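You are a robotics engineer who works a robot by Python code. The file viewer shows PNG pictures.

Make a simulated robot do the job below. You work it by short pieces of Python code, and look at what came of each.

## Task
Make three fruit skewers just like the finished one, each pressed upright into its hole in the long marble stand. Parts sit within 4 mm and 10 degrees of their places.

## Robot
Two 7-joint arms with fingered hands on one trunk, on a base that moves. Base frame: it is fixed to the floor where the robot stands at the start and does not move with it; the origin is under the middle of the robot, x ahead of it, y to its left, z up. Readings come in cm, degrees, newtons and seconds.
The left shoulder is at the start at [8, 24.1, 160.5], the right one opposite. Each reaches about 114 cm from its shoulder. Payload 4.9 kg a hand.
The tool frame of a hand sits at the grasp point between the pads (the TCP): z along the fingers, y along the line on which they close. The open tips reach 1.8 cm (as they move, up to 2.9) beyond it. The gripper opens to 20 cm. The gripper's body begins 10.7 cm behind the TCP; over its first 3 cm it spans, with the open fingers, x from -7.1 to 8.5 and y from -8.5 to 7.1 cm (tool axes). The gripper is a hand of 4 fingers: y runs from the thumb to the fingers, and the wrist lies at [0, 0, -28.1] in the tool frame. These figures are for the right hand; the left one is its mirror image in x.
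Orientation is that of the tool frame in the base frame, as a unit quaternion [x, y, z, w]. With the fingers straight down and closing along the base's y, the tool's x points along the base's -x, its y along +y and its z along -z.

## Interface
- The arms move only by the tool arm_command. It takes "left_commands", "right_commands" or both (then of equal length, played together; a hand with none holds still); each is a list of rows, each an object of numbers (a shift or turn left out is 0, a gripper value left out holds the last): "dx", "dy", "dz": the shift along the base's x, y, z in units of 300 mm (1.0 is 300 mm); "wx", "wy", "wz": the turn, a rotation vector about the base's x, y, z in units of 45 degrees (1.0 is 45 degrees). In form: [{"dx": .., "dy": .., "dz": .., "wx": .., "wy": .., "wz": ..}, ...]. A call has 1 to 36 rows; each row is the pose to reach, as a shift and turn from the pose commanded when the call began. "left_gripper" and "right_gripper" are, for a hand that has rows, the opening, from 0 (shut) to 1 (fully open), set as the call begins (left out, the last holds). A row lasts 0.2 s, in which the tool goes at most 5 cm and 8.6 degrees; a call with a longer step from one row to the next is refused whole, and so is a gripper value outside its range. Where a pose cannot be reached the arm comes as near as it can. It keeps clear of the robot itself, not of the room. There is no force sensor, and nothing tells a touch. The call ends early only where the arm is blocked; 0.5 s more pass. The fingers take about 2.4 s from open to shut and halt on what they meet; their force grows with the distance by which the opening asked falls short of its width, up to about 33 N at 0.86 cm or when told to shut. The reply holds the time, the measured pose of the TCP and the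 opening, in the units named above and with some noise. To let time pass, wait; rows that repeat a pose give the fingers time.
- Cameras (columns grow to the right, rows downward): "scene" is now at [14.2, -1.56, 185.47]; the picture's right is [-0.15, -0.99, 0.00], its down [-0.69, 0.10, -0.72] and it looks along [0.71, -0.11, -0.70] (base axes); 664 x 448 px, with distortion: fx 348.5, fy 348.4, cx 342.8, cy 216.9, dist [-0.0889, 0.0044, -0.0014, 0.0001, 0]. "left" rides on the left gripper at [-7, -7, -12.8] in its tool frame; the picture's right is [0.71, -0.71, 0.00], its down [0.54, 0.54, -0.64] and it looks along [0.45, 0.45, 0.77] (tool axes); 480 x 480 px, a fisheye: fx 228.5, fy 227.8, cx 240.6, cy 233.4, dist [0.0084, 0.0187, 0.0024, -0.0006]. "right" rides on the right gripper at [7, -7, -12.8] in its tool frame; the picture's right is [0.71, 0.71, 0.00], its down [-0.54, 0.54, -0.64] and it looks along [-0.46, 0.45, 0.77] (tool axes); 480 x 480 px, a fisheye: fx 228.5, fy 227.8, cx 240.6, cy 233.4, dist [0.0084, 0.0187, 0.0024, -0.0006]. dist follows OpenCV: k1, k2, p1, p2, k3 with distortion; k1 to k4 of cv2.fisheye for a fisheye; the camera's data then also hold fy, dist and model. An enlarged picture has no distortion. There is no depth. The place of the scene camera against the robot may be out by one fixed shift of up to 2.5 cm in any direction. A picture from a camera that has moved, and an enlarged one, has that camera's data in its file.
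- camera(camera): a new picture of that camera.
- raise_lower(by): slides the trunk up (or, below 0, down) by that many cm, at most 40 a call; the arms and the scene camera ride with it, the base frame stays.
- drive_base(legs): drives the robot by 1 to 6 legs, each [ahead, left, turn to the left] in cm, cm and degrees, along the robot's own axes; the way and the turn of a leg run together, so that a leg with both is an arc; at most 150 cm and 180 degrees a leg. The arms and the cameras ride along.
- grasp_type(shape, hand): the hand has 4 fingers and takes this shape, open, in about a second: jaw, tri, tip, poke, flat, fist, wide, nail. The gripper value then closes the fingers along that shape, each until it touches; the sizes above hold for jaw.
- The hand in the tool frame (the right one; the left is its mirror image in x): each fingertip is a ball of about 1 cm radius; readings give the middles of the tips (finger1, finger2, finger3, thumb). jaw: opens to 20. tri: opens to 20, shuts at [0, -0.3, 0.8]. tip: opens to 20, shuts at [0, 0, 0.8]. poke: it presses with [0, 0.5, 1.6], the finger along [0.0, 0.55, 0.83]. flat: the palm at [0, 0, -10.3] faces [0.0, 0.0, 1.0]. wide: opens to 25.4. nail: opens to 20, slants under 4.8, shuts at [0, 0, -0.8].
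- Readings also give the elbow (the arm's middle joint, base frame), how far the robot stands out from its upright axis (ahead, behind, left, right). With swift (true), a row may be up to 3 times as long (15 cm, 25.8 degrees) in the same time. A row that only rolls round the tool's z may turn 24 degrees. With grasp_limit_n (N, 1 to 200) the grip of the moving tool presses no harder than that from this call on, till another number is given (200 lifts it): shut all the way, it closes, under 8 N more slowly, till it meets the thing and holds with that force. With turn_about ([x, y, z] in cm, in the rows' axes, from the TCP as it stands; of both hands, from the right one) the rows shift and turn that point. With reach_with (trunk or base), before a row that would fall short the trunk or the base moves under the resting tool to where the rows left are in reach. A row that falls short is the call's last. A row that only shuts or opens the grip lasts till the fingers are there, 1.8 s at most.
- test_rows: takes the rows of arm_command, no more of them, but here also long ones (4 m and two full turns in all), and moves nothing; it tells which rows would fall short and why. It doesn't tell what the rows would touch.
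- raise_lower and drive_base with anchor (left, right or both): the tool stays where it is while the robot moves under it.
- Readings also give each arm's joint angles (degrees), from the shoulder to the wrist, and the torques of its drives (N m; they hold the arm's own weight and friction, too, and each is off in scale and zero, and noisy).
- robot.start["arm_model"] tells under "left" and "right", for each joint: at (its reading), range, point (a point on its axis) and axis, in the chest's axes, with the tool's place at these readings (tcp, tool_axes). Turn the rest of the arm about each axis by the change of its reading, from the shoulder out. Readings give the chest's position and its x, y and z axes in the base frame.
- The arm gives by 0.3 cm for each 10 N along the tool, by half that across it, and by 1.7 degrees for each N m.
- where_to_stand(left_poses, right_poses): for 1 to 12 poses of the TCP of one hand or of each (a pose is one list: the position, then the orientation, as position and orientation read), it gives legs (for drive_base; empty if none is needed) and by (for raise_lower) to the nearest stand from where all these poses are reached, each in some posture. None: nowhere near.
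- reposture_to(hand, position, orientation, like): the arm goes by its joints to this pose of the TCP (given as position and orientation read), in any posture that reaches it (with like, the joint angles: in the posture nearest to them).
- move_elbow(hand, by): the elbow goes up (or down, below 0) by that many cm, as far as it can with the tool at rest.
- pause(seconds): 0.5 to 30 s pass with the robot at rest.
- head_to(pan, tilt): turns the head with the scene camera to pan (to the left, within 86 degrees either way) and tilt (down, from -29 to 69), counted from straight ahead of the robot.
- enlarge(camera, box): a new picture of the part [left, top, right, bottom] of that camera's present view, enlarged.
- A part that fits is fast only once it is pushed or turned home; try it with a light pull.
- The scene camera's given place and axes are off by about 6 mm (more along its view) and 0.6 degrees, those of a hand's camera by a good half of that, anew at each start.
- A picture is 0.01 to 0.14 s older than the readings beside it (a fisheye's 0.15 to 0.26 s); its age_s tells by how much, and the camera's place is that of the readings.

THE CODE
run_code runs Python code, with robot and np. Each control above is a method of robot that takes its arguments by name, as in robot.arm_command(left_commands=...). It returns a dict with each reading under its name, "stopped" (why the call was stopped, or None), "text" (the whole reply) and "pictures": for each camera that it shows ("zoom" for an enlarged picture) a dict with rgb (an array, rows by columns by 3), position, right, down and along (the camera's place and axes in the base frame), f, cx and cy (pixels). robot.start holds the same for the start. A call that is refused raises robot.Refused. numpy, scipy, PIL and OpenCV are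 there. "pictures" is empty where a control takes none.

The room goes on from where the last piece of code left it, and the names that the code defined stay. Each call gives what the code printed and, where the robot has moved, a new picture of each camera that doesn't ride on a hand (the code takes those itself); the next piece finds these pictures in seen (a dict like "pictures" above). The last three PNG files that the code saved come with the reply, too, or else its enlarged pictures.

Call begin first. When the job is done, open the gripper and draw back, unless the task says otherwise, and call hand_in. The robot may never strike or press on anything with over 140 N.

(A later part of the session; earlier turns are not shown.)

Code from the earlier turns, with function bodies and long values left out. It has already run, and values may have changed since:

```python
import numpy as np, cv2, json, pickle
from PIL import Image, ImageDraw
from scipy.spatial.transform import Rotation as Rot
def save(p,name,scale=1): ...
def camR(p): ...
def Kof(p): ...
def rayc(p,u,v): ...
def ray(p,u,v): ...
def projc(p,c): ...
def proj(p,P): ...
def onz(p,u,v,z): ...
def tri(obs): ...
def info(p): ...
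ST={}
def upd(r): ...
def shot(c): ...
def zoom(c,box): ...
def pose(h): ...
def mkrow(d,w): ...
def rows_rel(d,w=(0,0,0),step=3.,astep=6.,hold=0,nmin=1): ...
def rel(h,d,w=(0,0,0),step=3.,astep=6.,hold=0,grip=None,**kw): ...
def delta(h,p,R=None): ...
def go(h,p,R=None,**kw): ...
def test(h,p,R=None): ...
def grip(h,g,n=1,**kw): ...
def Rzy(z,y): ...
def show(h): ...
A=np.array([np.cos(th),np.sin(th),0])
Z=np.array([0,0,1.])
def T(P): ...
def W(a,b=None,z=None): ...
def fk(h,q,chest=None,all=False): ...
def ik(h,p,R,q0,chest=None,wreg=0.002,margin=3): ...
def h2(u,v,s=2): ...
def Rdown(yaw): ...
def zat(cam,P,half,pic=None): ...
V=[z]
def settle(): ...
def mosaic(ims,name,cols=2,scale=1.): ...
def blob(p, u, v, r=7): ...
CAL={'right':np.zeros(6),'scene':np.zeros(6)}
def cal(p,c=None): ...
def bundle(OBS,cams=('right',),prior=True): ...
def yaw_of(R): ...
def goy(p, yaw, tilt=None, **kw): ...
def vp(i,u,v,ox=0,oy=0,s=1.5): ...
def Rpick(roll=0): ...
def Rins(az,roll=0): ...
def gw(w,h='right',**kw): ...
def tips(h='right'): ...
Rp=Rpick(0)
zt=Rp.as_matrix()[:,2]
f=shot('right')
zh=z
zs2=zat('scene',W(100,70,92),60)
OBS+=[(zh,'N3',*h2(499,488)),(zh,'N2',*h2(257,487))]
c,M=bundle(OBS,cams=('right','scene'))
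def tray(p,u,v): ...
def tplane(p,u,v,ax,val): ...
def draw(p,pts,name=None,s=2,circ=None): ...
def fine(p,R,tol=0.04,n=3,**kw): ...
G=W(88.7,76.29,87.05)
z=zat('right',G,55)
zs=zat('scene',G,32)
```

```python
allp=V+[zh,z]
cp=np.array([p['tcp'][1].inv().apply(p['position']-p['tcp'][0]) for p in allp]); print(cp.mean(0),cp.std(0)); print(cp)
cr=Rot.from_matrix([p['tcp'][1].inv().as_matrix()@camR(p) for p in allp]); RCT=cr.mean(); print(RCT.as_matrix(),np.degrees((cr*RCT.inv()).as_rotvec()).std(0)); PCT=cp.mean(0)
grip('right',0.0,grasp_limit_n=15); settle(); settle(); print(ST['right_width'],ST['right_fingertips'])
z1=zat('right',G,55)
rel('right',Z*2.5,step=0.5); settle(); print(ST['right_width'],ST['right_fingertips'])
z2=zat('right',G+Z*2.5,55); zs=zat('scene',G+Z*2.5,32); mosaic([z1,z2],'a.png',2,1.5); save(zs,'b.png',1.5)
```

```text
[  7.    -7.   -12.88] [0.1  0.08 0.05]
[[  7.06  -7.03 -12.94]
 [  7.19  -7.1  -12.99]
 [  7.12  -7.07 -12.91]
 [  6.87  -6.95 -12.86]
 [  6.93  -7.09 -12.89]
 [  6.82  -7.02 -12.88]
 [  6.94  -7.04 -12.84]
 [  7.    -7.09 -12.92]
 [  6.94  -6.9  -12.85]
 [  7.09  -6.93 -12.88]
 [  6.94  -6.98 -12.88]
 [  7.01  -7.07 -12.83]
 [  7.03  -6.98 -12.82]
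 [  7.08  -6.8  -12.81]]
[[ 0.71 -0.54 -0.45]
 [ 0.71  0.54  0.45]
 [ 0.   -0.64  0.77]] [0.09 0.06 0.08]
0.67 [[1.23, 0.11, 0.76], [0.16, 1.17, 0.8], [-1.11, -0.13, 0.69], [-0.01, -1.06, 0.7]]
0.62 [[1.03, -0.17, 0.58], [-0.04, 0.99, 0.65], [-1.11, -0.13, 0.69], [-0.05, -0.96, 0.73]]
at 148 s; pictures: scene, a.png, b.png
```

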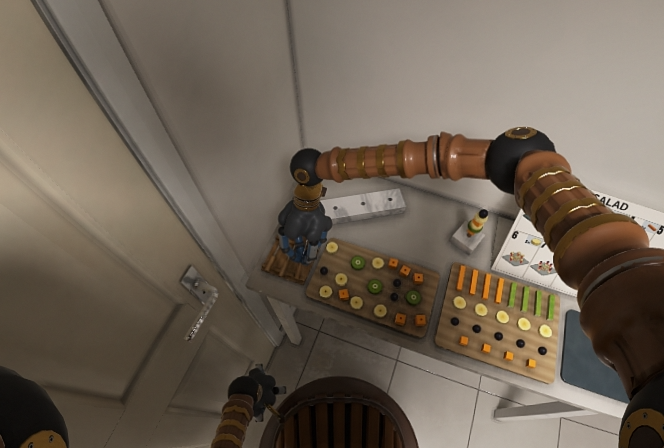

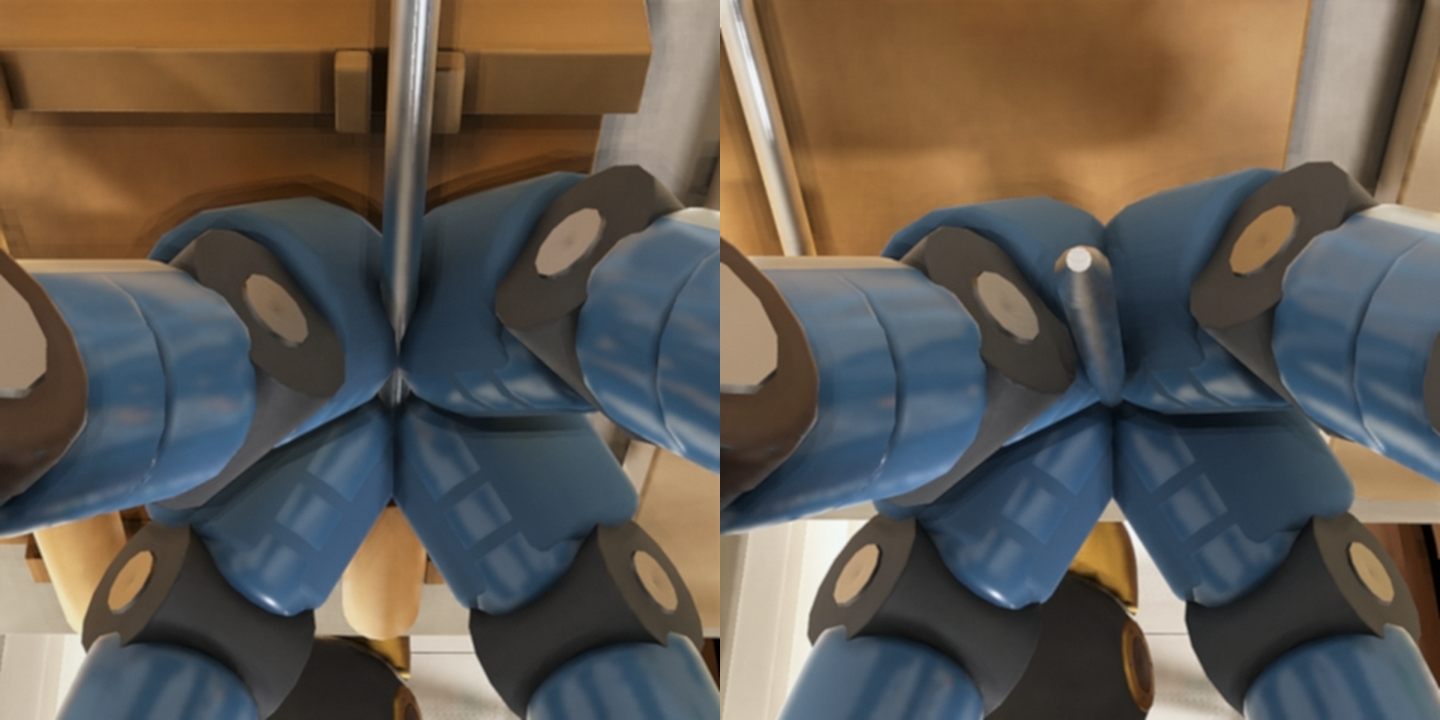

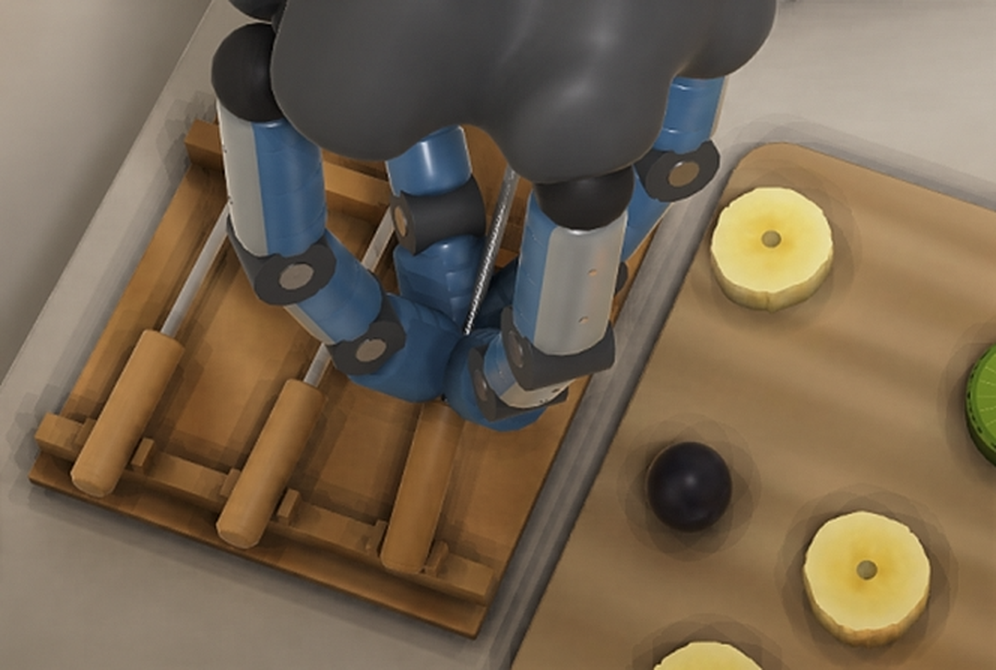

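```python
def path(ds,ws=None,hold=0,**kw):
    rows=[mkrow(d,(0,0,0) if ws is None else ws[i]) for i,d in enumerate(ds)]; rows+=rows[-1:]*hold
    return upd(robot.arm_command(right_commands=rows,**kw))
def arc(a0,a1,rad=6.4,n=10):
    f=lambda t: rad*(A*np.cos(np.radians(t))+Z*np.sin(np.radians(t)))
    return [f(t)-f(a0) for t in np.linspace(a0,a1,n+1)[1:]]
path(arc(26,50,n=8)); settle(); print(ST['right_width'],ST['right_fingertips'])
G2=tips().mean(0); print(T(G2))
z1=zat('right',G2,70); zs=zat('scene',G2-Z,32); save(z1,'a.png',1.5); save(zs,'b.png',1.5)
```

```text
0.53 [[0.71, -0.16, 0.46], [0.02, 1.05, 0.67], [-1.04, -0.11, 0.71], [0.01, -0.78, 0.48]]
[86.94 76.29 91.92]
at 151 s; pictures: scene, a.png, b.png
```

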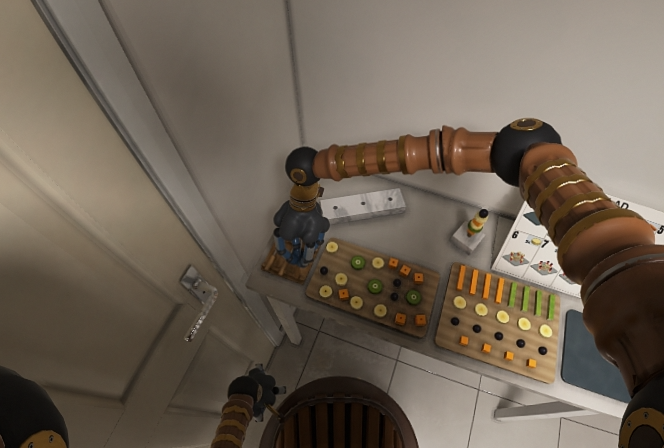

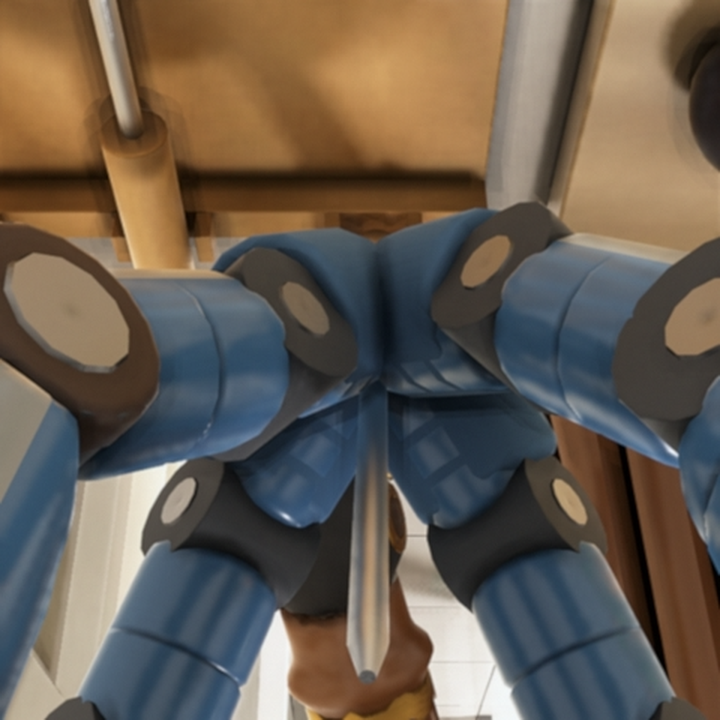

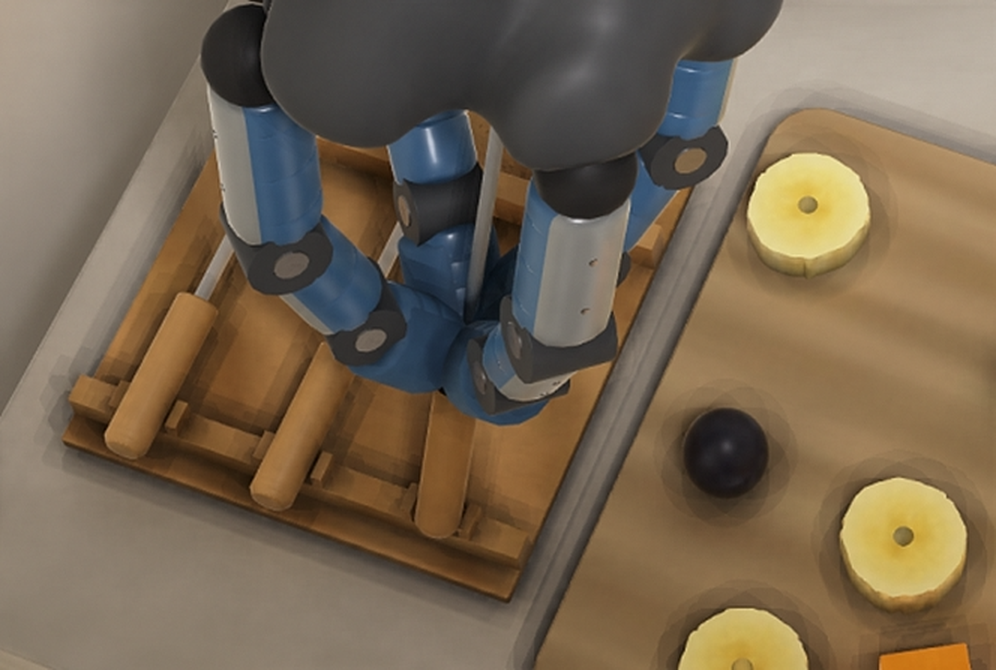

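```python
path(arc(50,72,n=8)); settle(); print(ST['right_width'],ST['right_fingertips'])
zsa=zat('scene',tips().mean(0)-Z,32); z0=zat('right',tips().mean(0)+Z*2,85)
rel('right',Z*1.5,step=0.3); settle(); print(ST['right_width'],ST['right_fingertips'])
G2=tips().mean(0); print(T(G2))
z1=zat('right',G2+Z*2,85); zs=zat('scene',G2-Z,32); mosaic([z0,z1],'a.png',2,1.4); mosaic([zsa,zs],'b.png',2,1.2)
```

```text
0.55 [[0.61, 0.0, 0.36], [-0.12, 0.77, 0.66], [-1.07, 0.25, 0.69], [0.0, -0.81, 0.58]]
0.57 [[0.6, 0.16, 0.45], [-0.02, 1.05, 0.71], [-1.02, -0.45, 0.75], [-0.01, -0.74, 0.46]]
[84.8  76.41 94.57]
at 155 s; pictures: scene, a.png, b.png
```

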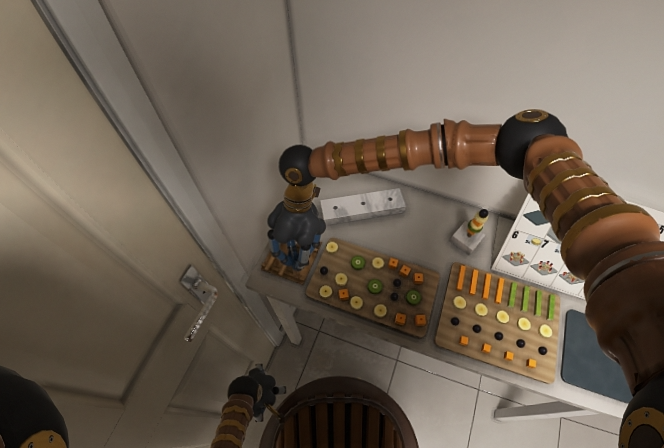

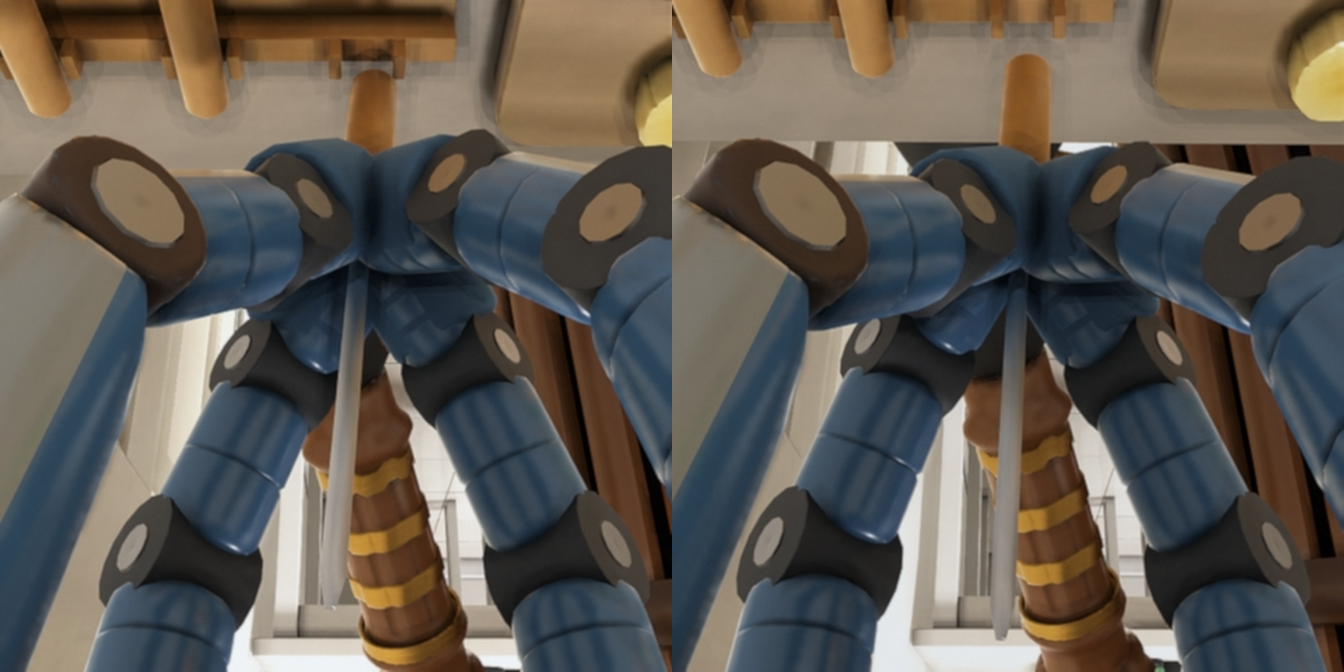

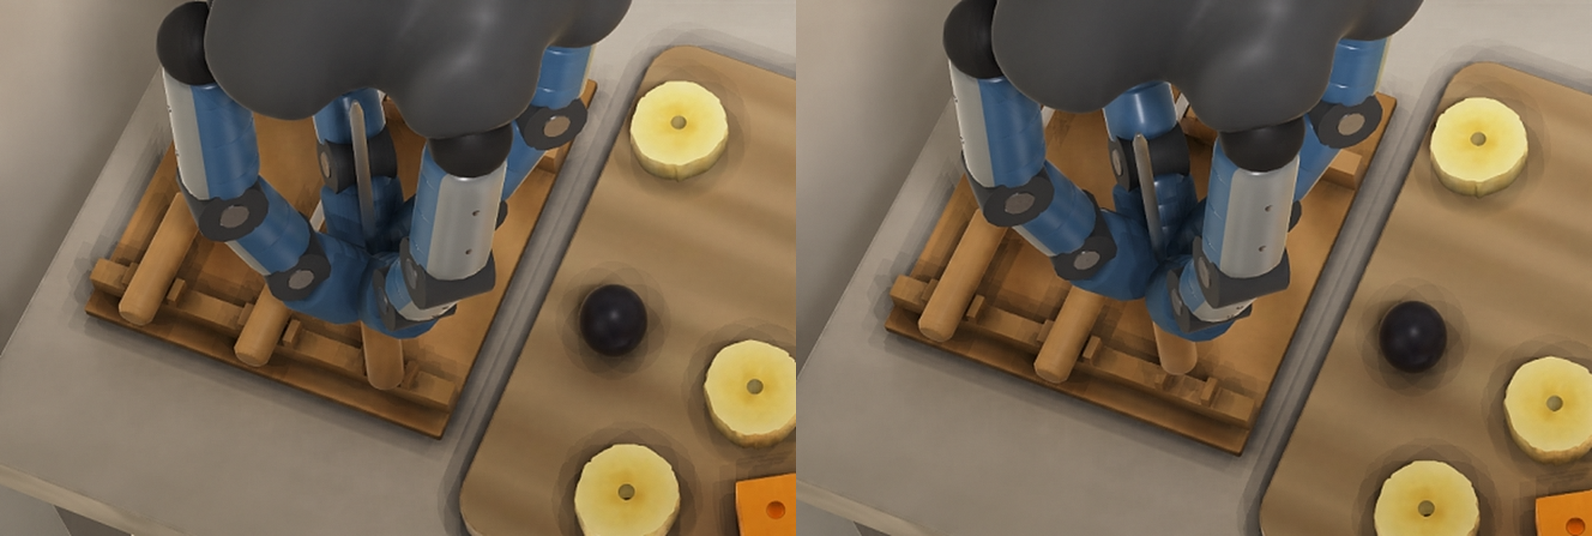

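```python
def hz(box):
    z=zoom('right',box); z['tcp']=pose('right'); z['cam']='right'; return z
def toolpic(p):
    q=dict(p); q['position']=np.array([7.,-7.,-12.85]); q['right'],q['down'],q['along']=RCT.as_matrix().T; q['cam']='right'; return cal(q)
HB=[140,100,340,340]
rel('right',Z*5,step=1.5)
go('right',W(100,66,101),Rdown(100),step=2,astep=5)
go('right',M['H3']+Z*9.5,Rdown(53),step=2,astep=5); settle(); show('right'); print(ST['right_fingertips'])
f=shot('right'); f['cam']='right'
z1=hz([135,110,345,320]); save(z1,'a.png',2)
zs=zat('scene',M['H3']+Z*7,32); save(zs,'b.png',2)
print(proj(toolpic(z1),[[0,0,7.2],[0,0,0.8],[0,0,-6.5]])*2)
```

```text
right p [129.92  11.4   97.88] y [-0.51  0.86 -0.  ] z [ 0. -0. -1.] w 0.6 q [32.9, 76.9, -109.1, 83.1, 78.2, -69.8, -68.0] elbow [103.23, -16.69, 140.99]
[[0.58, 0.1, 0.36], [0.04, 1.1, 0.64], [-1.13, -0.5, 0.64], [0.03, -0.81, 0.53]]
[[494.96 363.7 ]
 [498.76 520.97]
 [507.2  870.93]]
at 162 s; pictures: scene, a.png, b.png
```

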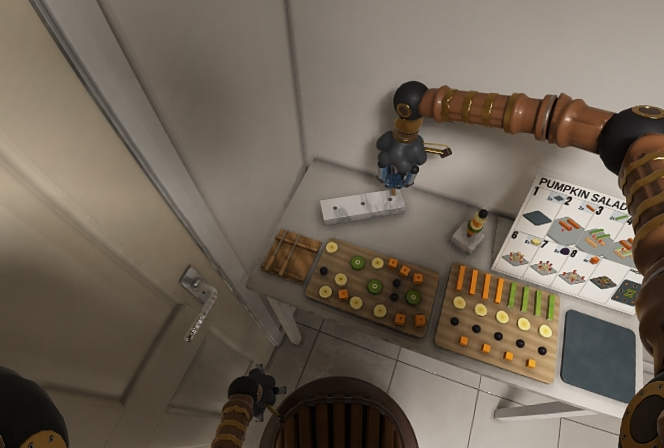

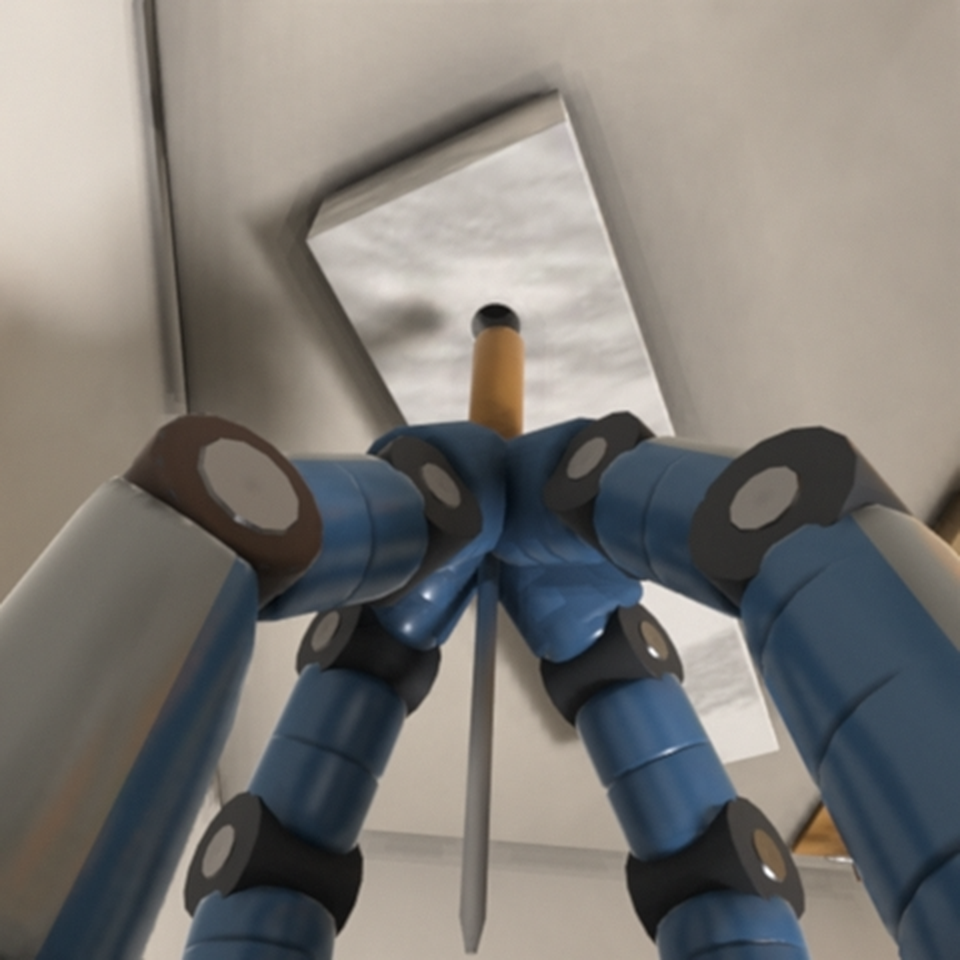

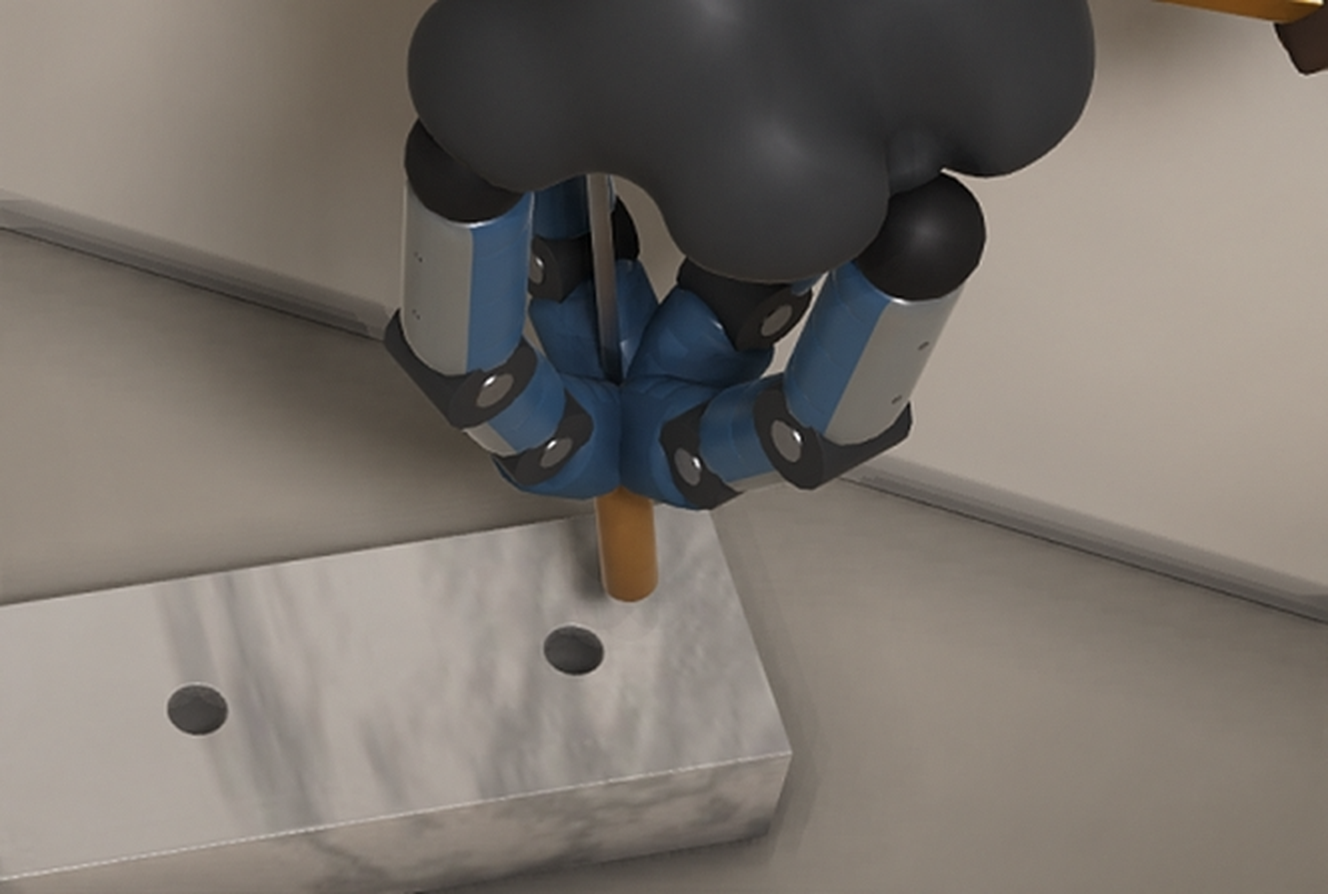

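```python
def plane(p,pts,s=2):
    pc=cal(p); D=np.array([ray(pc,*h2(u,v,s))[1] for u,v in pts]); n=np.linalg.svd(D)[2][-1]; return n,n@pc['position']
def axis2(p1,pts1,p2,pts2,s1=2,s2=2):
    n1,d1=plane(p1,pts1,s1); n2,d2=plane(p2,pts2,s2); u=np.cross(n1,n2); u/=np.linalg.norm(u); u*=np.sign(u[2])
    P=np.linalg.solve(np.array([n1,n2,Z]),[d1,d2,90.]); return P,u
def online(P,u,p,px,s=2):
    o,d=ray(cal(p),*h2(*px,s)); t=np.linalg.lstsq(np.array([u,-d]).T,o-P,rcond=None)[0]; return P+u*t[0]
P,u=axis2(z1,[(472,953),(474,900),(487,600),(496,420),(498,350)],zs,[(600,185),(611,360),(625,510),(631,577)])
print('axis',T(P),T(u),np.degrees(np.arccos(u[2])))
Eb=online(P,u,zs,(631,580)); print('bottom',T(Eb),T(online(P,u,z1,(498,350))),'tip',T(online(P,u,z1,(472,953))))
Hn,e=tri([(cal(z1),*h2(496,324)),(cal(zs),*h2(574,650))]); print('hole',T(Hn),e,T(M['H3']))
```

```text
axis [116.24  58.28  90.  ] [0.01 0.19 0.98] 10.863582213043271
bottom [116.26  58.5   91.12] [116.26  58.58  91.55] tip [116.4   61.09 104.65]
hole [116.15  59.39  88.25] [0.04 0.04] [116.03  59.38  88.37]
at 162 s; pictures: none, as the robot has not moved
```

```python
def align(Eb,u,target,**kw):
    p,R=pose('right'); w=np.cross(u,Z); w=w/max(np.linalg.norm(w),1e-9)*np.arccos(np.clip(u[2],-1,1))
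    pn=target+Rot.from_rotvec(w).apply(p-Eb); rel('right',pn-p,w,step=0.7,astep=2,**kw); settle()
H3=(M['H3']+Hn)/2; H3[2]=88.28
align(Eb,u,H3+Z*1.2); show('right')
z1=hz([135,110,345,330]); save(z1,'a.png',2)
zs=zat('scene',M['H3']+Z*5,28); save(zs,'b.png',2)
```

```text
right p [129.4   11.14  96.12] y [-0.52  0.85  0.11] z [ 0.08  0.17 -0.98] w 0.6 q [40.4, 73.1, -108.7, 86.8, 76.4, -60.6, -72.0] elbow [99.31, -20.65, 138.44]
at 164 s; pictures: scene, a.png, b.png
```

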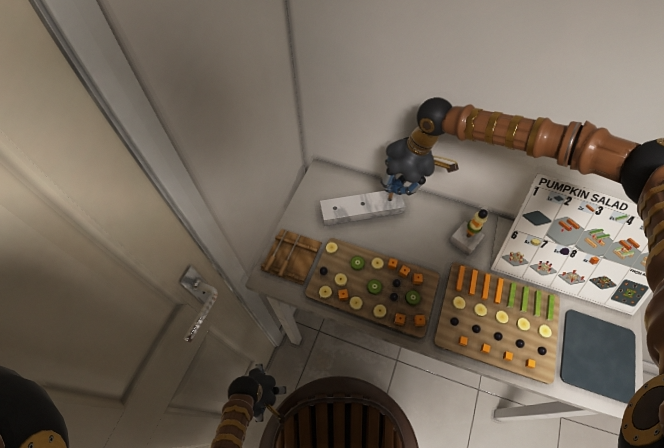

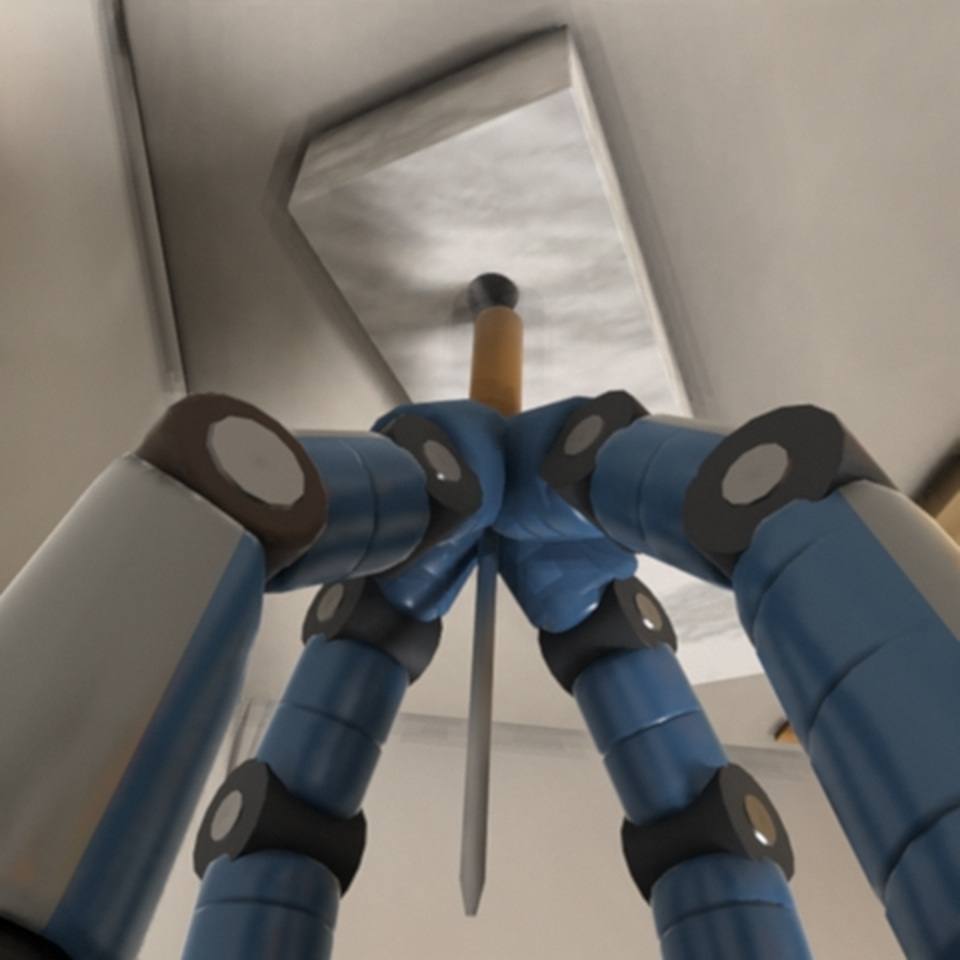

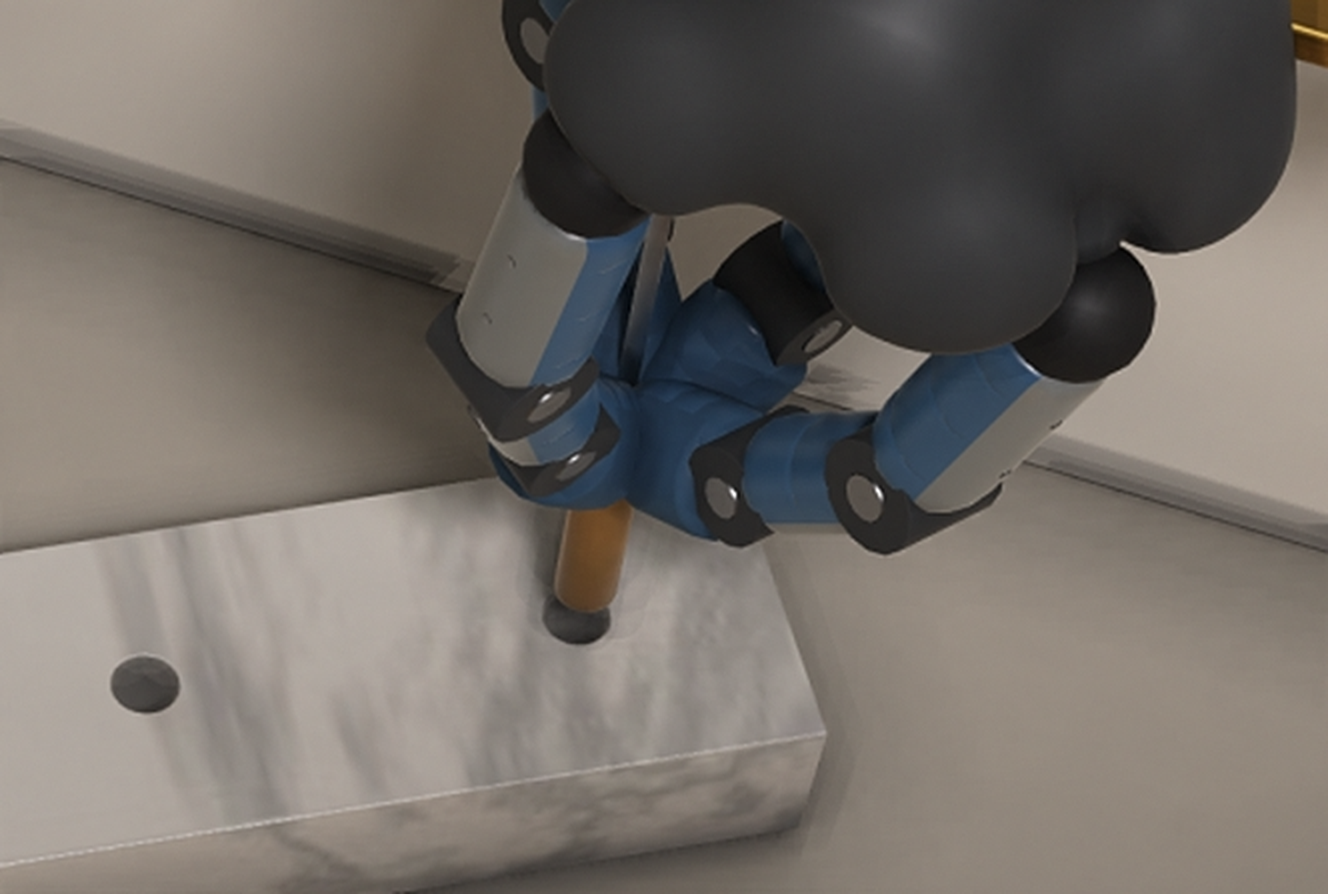

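```python
P,u=axis2(z1,[(470,914),(473,870),(487,560),(496,400),(498,330)],zs,[(659,225),(632,370),(598,515),(585,583)])
print('axis',T(P),T(u),np.degrees(np.arccos(u[2])))
Eb=online(P,u,zs,(585,586)); print('bottom',T(Eb),'tip',T(online(P,u,z1,(470,914))))
Hn,e=tri([(cal(z1),*h2(493,295)),(cal(zs),*h2(576,615))]); print('hole',T(Hn),e,T(H3))
tgt=Hn.copy(); tgt[2]=88.28+0.45
align(Eb,u,tgt)
z1=hz([200,130,290,220]); save(z1,'a.png',2)
zs=zat('scene',M['H3']+Z*3,22); save(zs,'b.png',2)
```

```text
axis [115.95  59.29  90.  ] [0.01 0.   1.  ] 0.4117851349533088
bottom [115.94  59.29  89.55] tip [116.04  59.31 103.07]
hole [116.11  59.36  88.34] [0. 0.] [116.09  59.38  88.28]
at 167 s; pictures: scene, a.png, b.png
```

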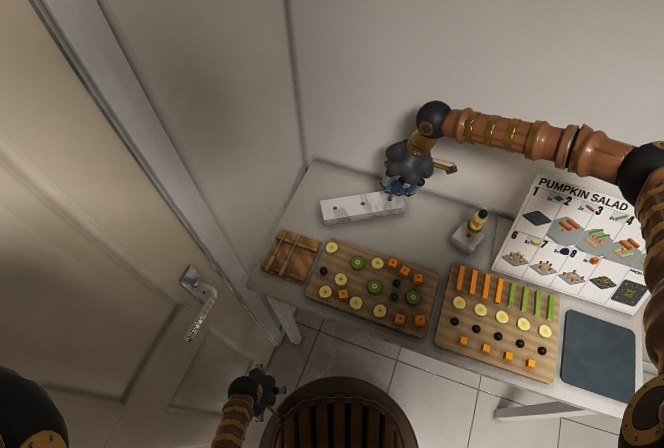

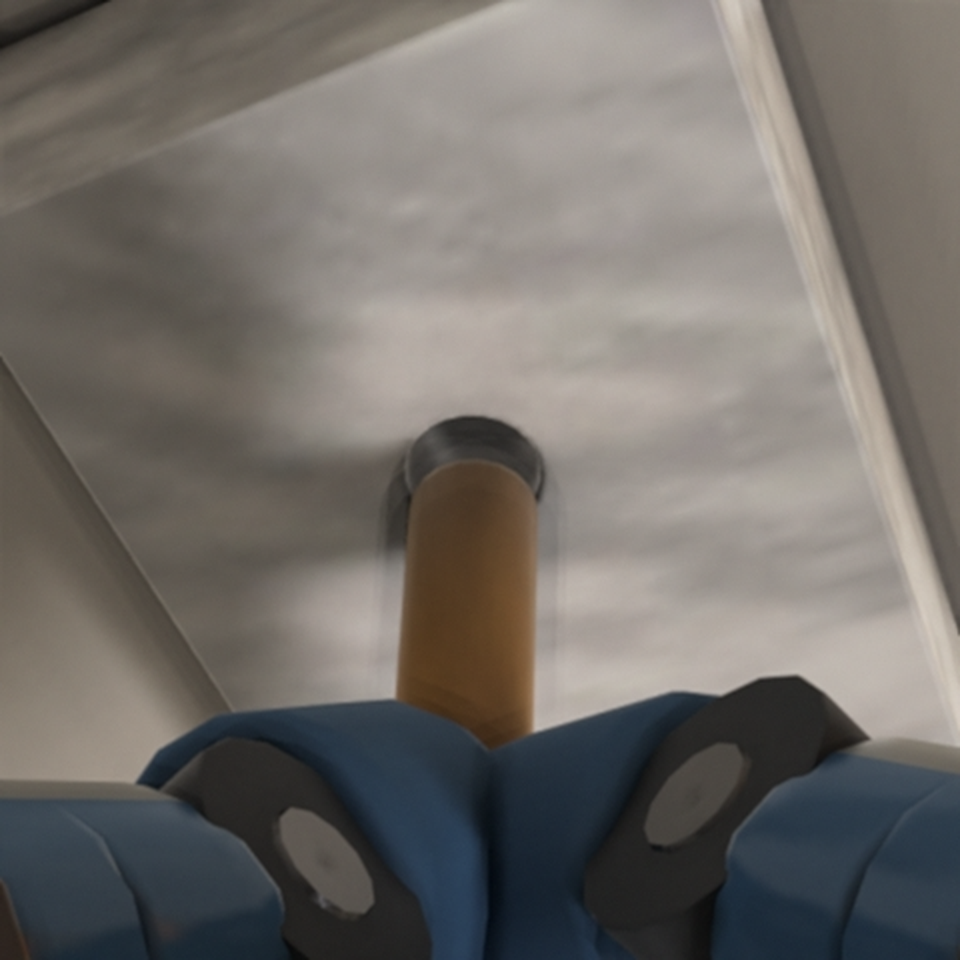

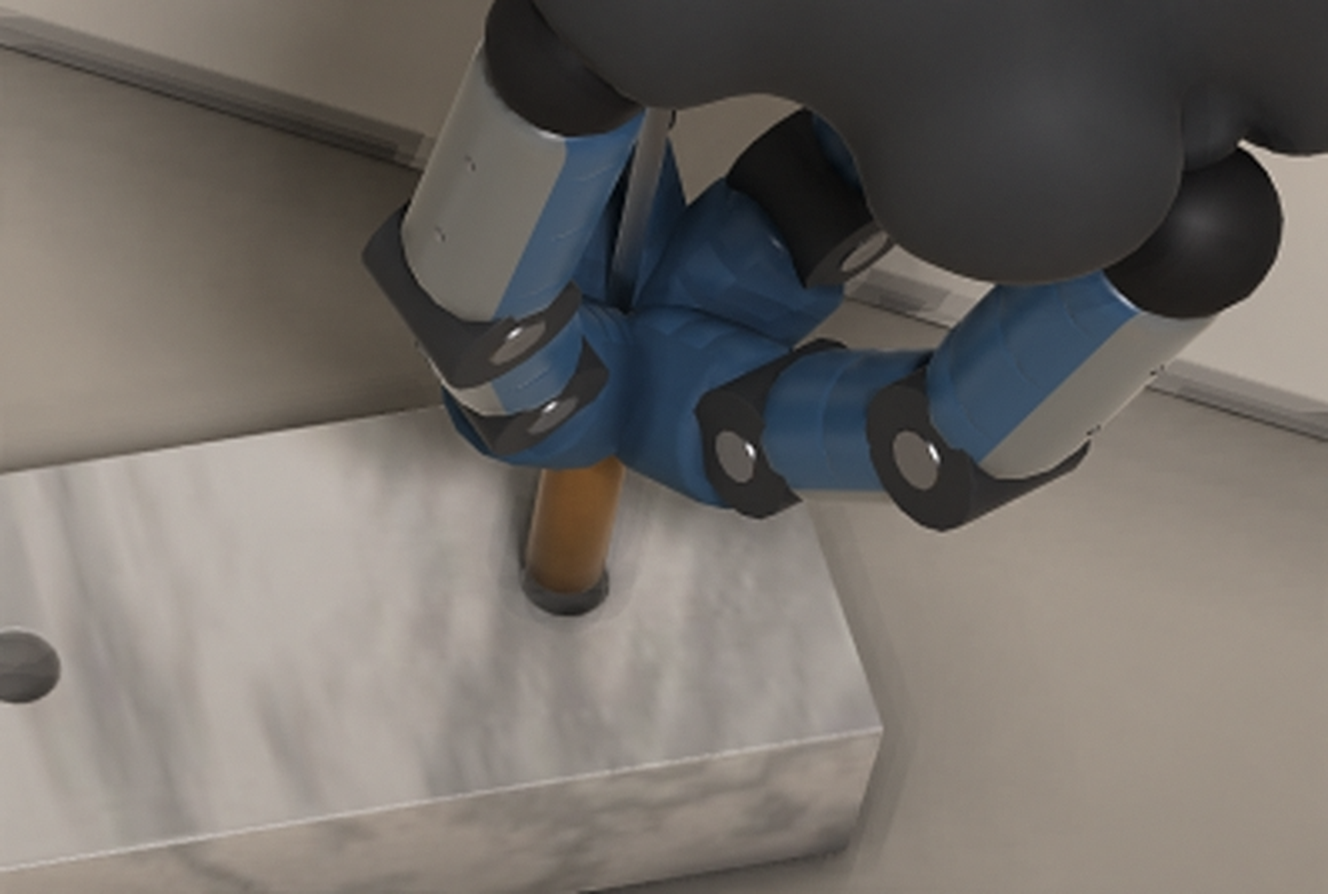

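```python
ims=[]; p0=pose('right')[0]; print(T(p0),ST['right_joint torques'])
for dz in (0.8,0.7,0.6):
    rel('right',-Z*dz,step=0.2); settle(); print(dz,T(pose('right')[0]),ST['right_joint torques'],ST['right_fingertips'])
    ims.append(hz([135,110,345,330]))
mosaic(ims,'a.png',3,1.1); z1=ims[-1]; save(z1,'c.png',2)
zs=zat('scene',M['H3']+Z*3,22); save(zs,'b.png',1.5)
```

```text
[115.95  58.96  95.4 ] [1.39, 27.08, 8.8, 3.8, 0.18, 0.71, -0.28]
0.8 [116.01  59.01  94.64] [1.15, 27.28, 8.51, 3.36, 0.21, 0.73, -0.28] [[0.58, 0.1, 0.36], [0.04, 1.1, 0.64], [-1.13, -0.5, 0.64], [0.03, -0.81, 0.53]]
0.7 [116.05  59.07  93.98] [0.87, 27.47, 8.7, 3.67, 0.29, 0.68, -0.27] [[0.58, 0.1, 0.36], [0.04, 1.1, 0.64], [-1.13, -0.5, 0.64], [0.03, -0.81, 0.53]]
0.6 [115.91  58.96  93.24] [0.93, 27.29, 8.57, 3.94, 0.2, 0.73, -0.3] [[0.58, 0.1, 0.36], [0.04, 1.1, 0.64], [-1.13, -0.5, 0.64], [0.03, -0.81, 0.53]]
at 171 s; pictures: scene, a.png, c.png, b.png
```

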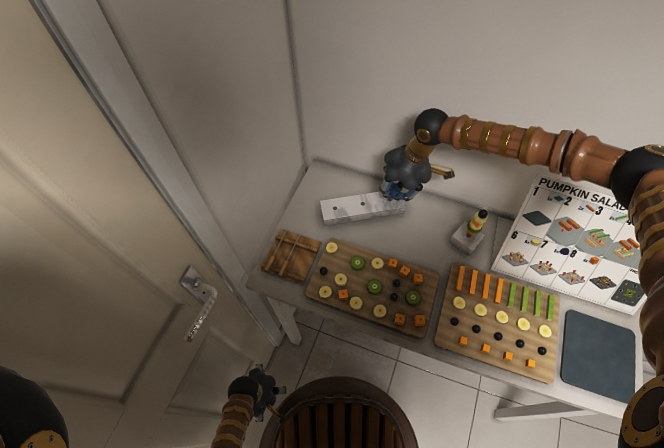

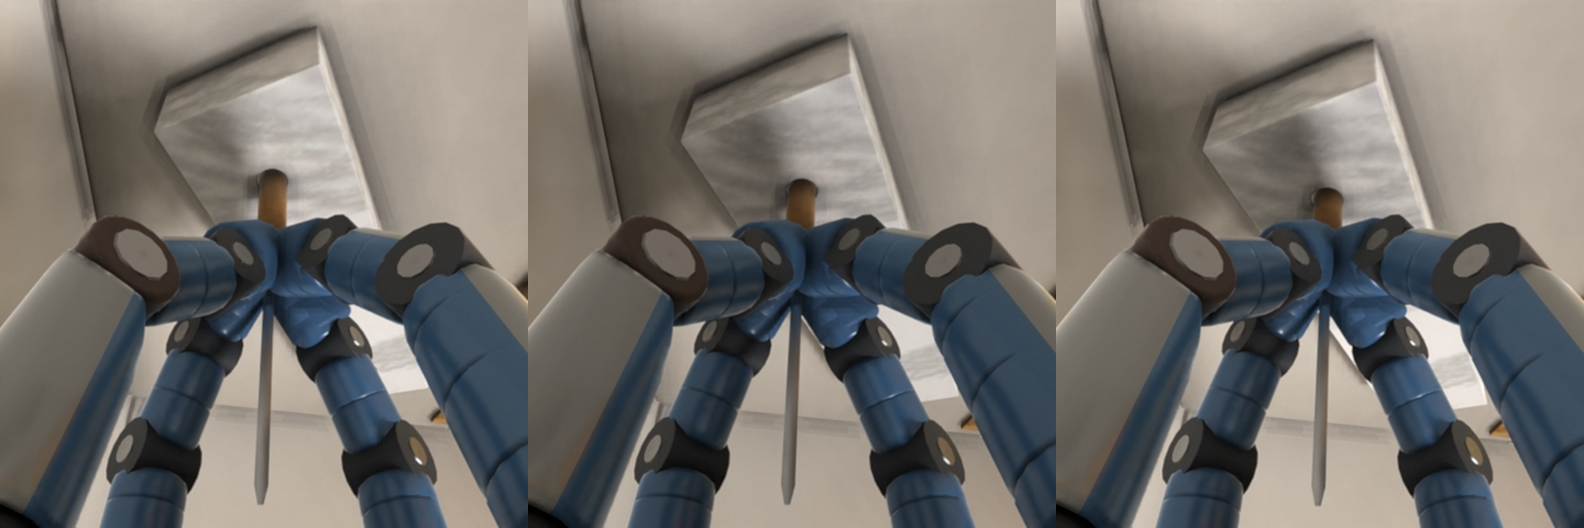

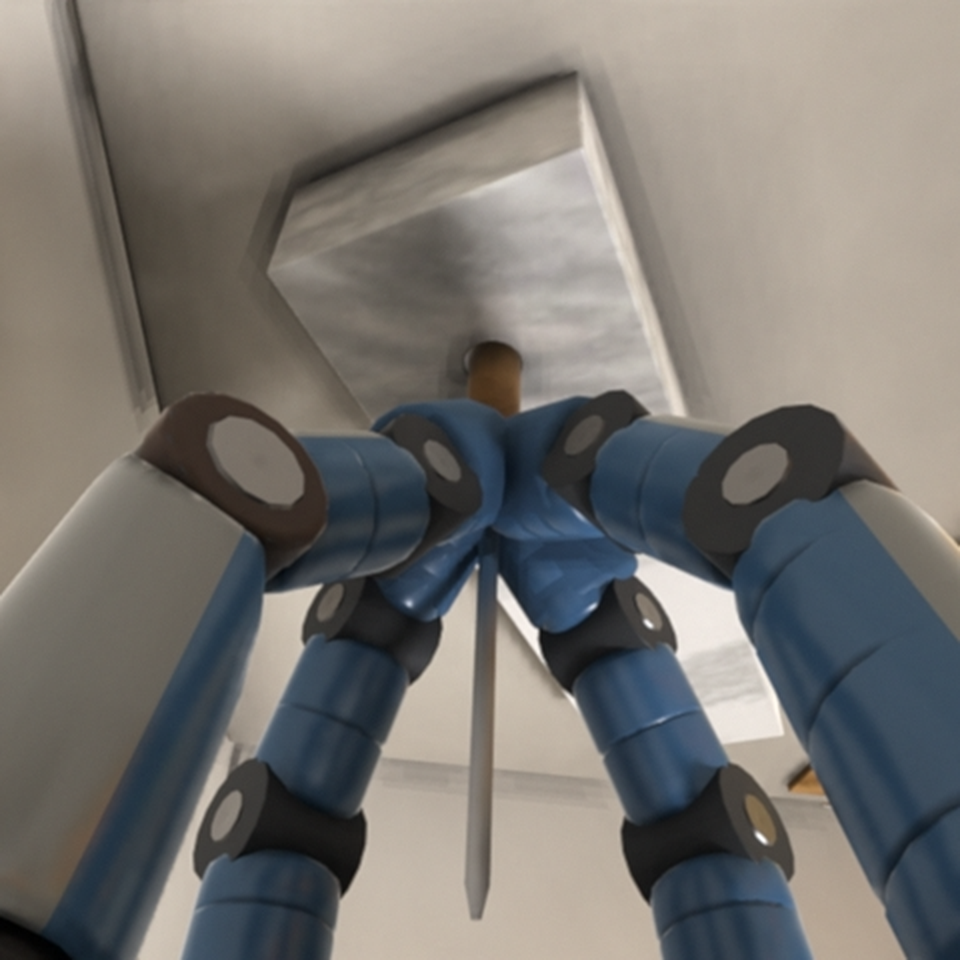

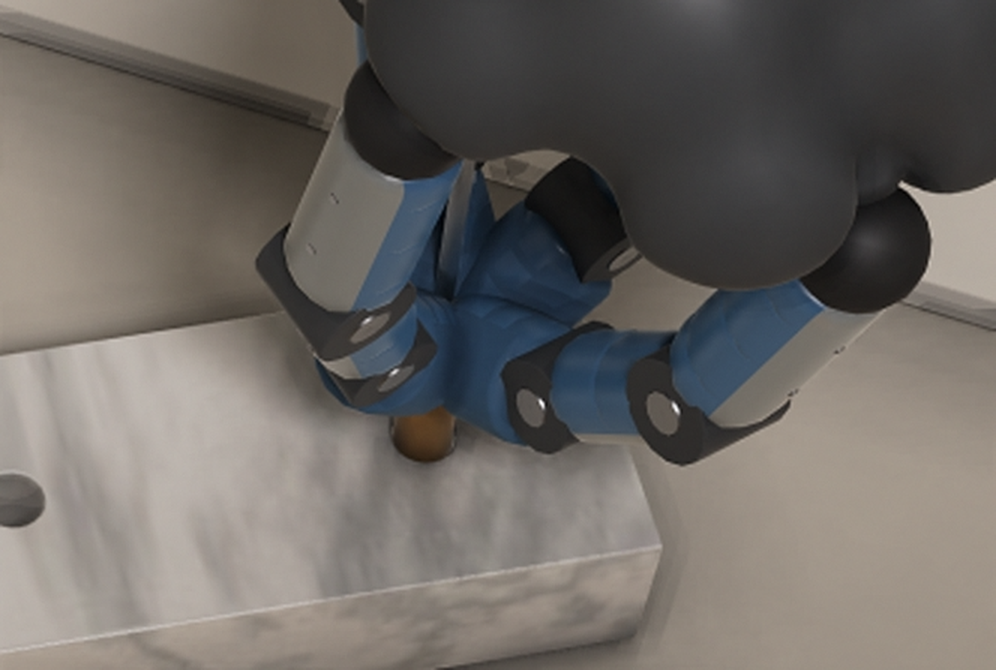

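```python
def tau(n=1):
    t=[ST['right_joint torques']]
    for i in range(n-1): settle(); t.append(ST['right_joint torques'])
    return np.mean(t,0)
def force(t0,t=None):
    t=np.array(ST['right_joint torques']) if t is None else t
    P,TR,pts,ax=fk('right',ST['right_joint angles'],all=True)
    J=np.array([np.cross(a,(P-p)/100) for p,a in zip(pts,ax)]); w=1/np.array([.4,.5,.3,.25,.1,.08,.05])
    return T(np.linalg.lstsq(J*w[:,None],-(t-t0)*w,rcond=None)[0])
t0=tau(3); ims=[]
for i in range(4):
    rel('right',-Z*0.25,step=0.125); settle(); F=force(t0); print(i,T(pose('right')[0]),'F',F,ST['right_fingertips'])
    ims.append(hz([200,140,290,330]))
    if F[2]>15: break
mosaic([i['rgb'][:,140:340] for i in ims],'a.png',4,1.8)
```

```text
0 [116.01  59.06  93.1 ] F [-0.26  0.17  0.76] [[0.58, 0.1, 0.36], [0.04, 1.1, 0.64], [-1.01, -0.52, 0.7], [-0.07, -0.7, 0.51]]
1 [116.    59.01  92.98] F [1.79 0.23 3.01] [[0.58, 0.1, 0.36], [-0.14, 1.03, 0.67], [-1.11, -0.51, 0.69], [-0.05, -0.8, 0.49]]
2 [115.98  58.9   92.88] F [-0.96 -1.83  3.56] [[0.58, 0.1, 0.36], [0.0, 0.97, 0.71], [-0.99, -0.63, 0.55], [0.1, -0.75, 0.52]]
3 [116.03  58.94  92.59] F [-2.09 -1.46  5.66] [[0.58, 0.1, 0.36], [-0.11, 1.04, 0.68], [-0.99, -0.63, 0.55], [0.1, -0.75, 0.52]]
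at 177 s; pictures: scene, a.png
```

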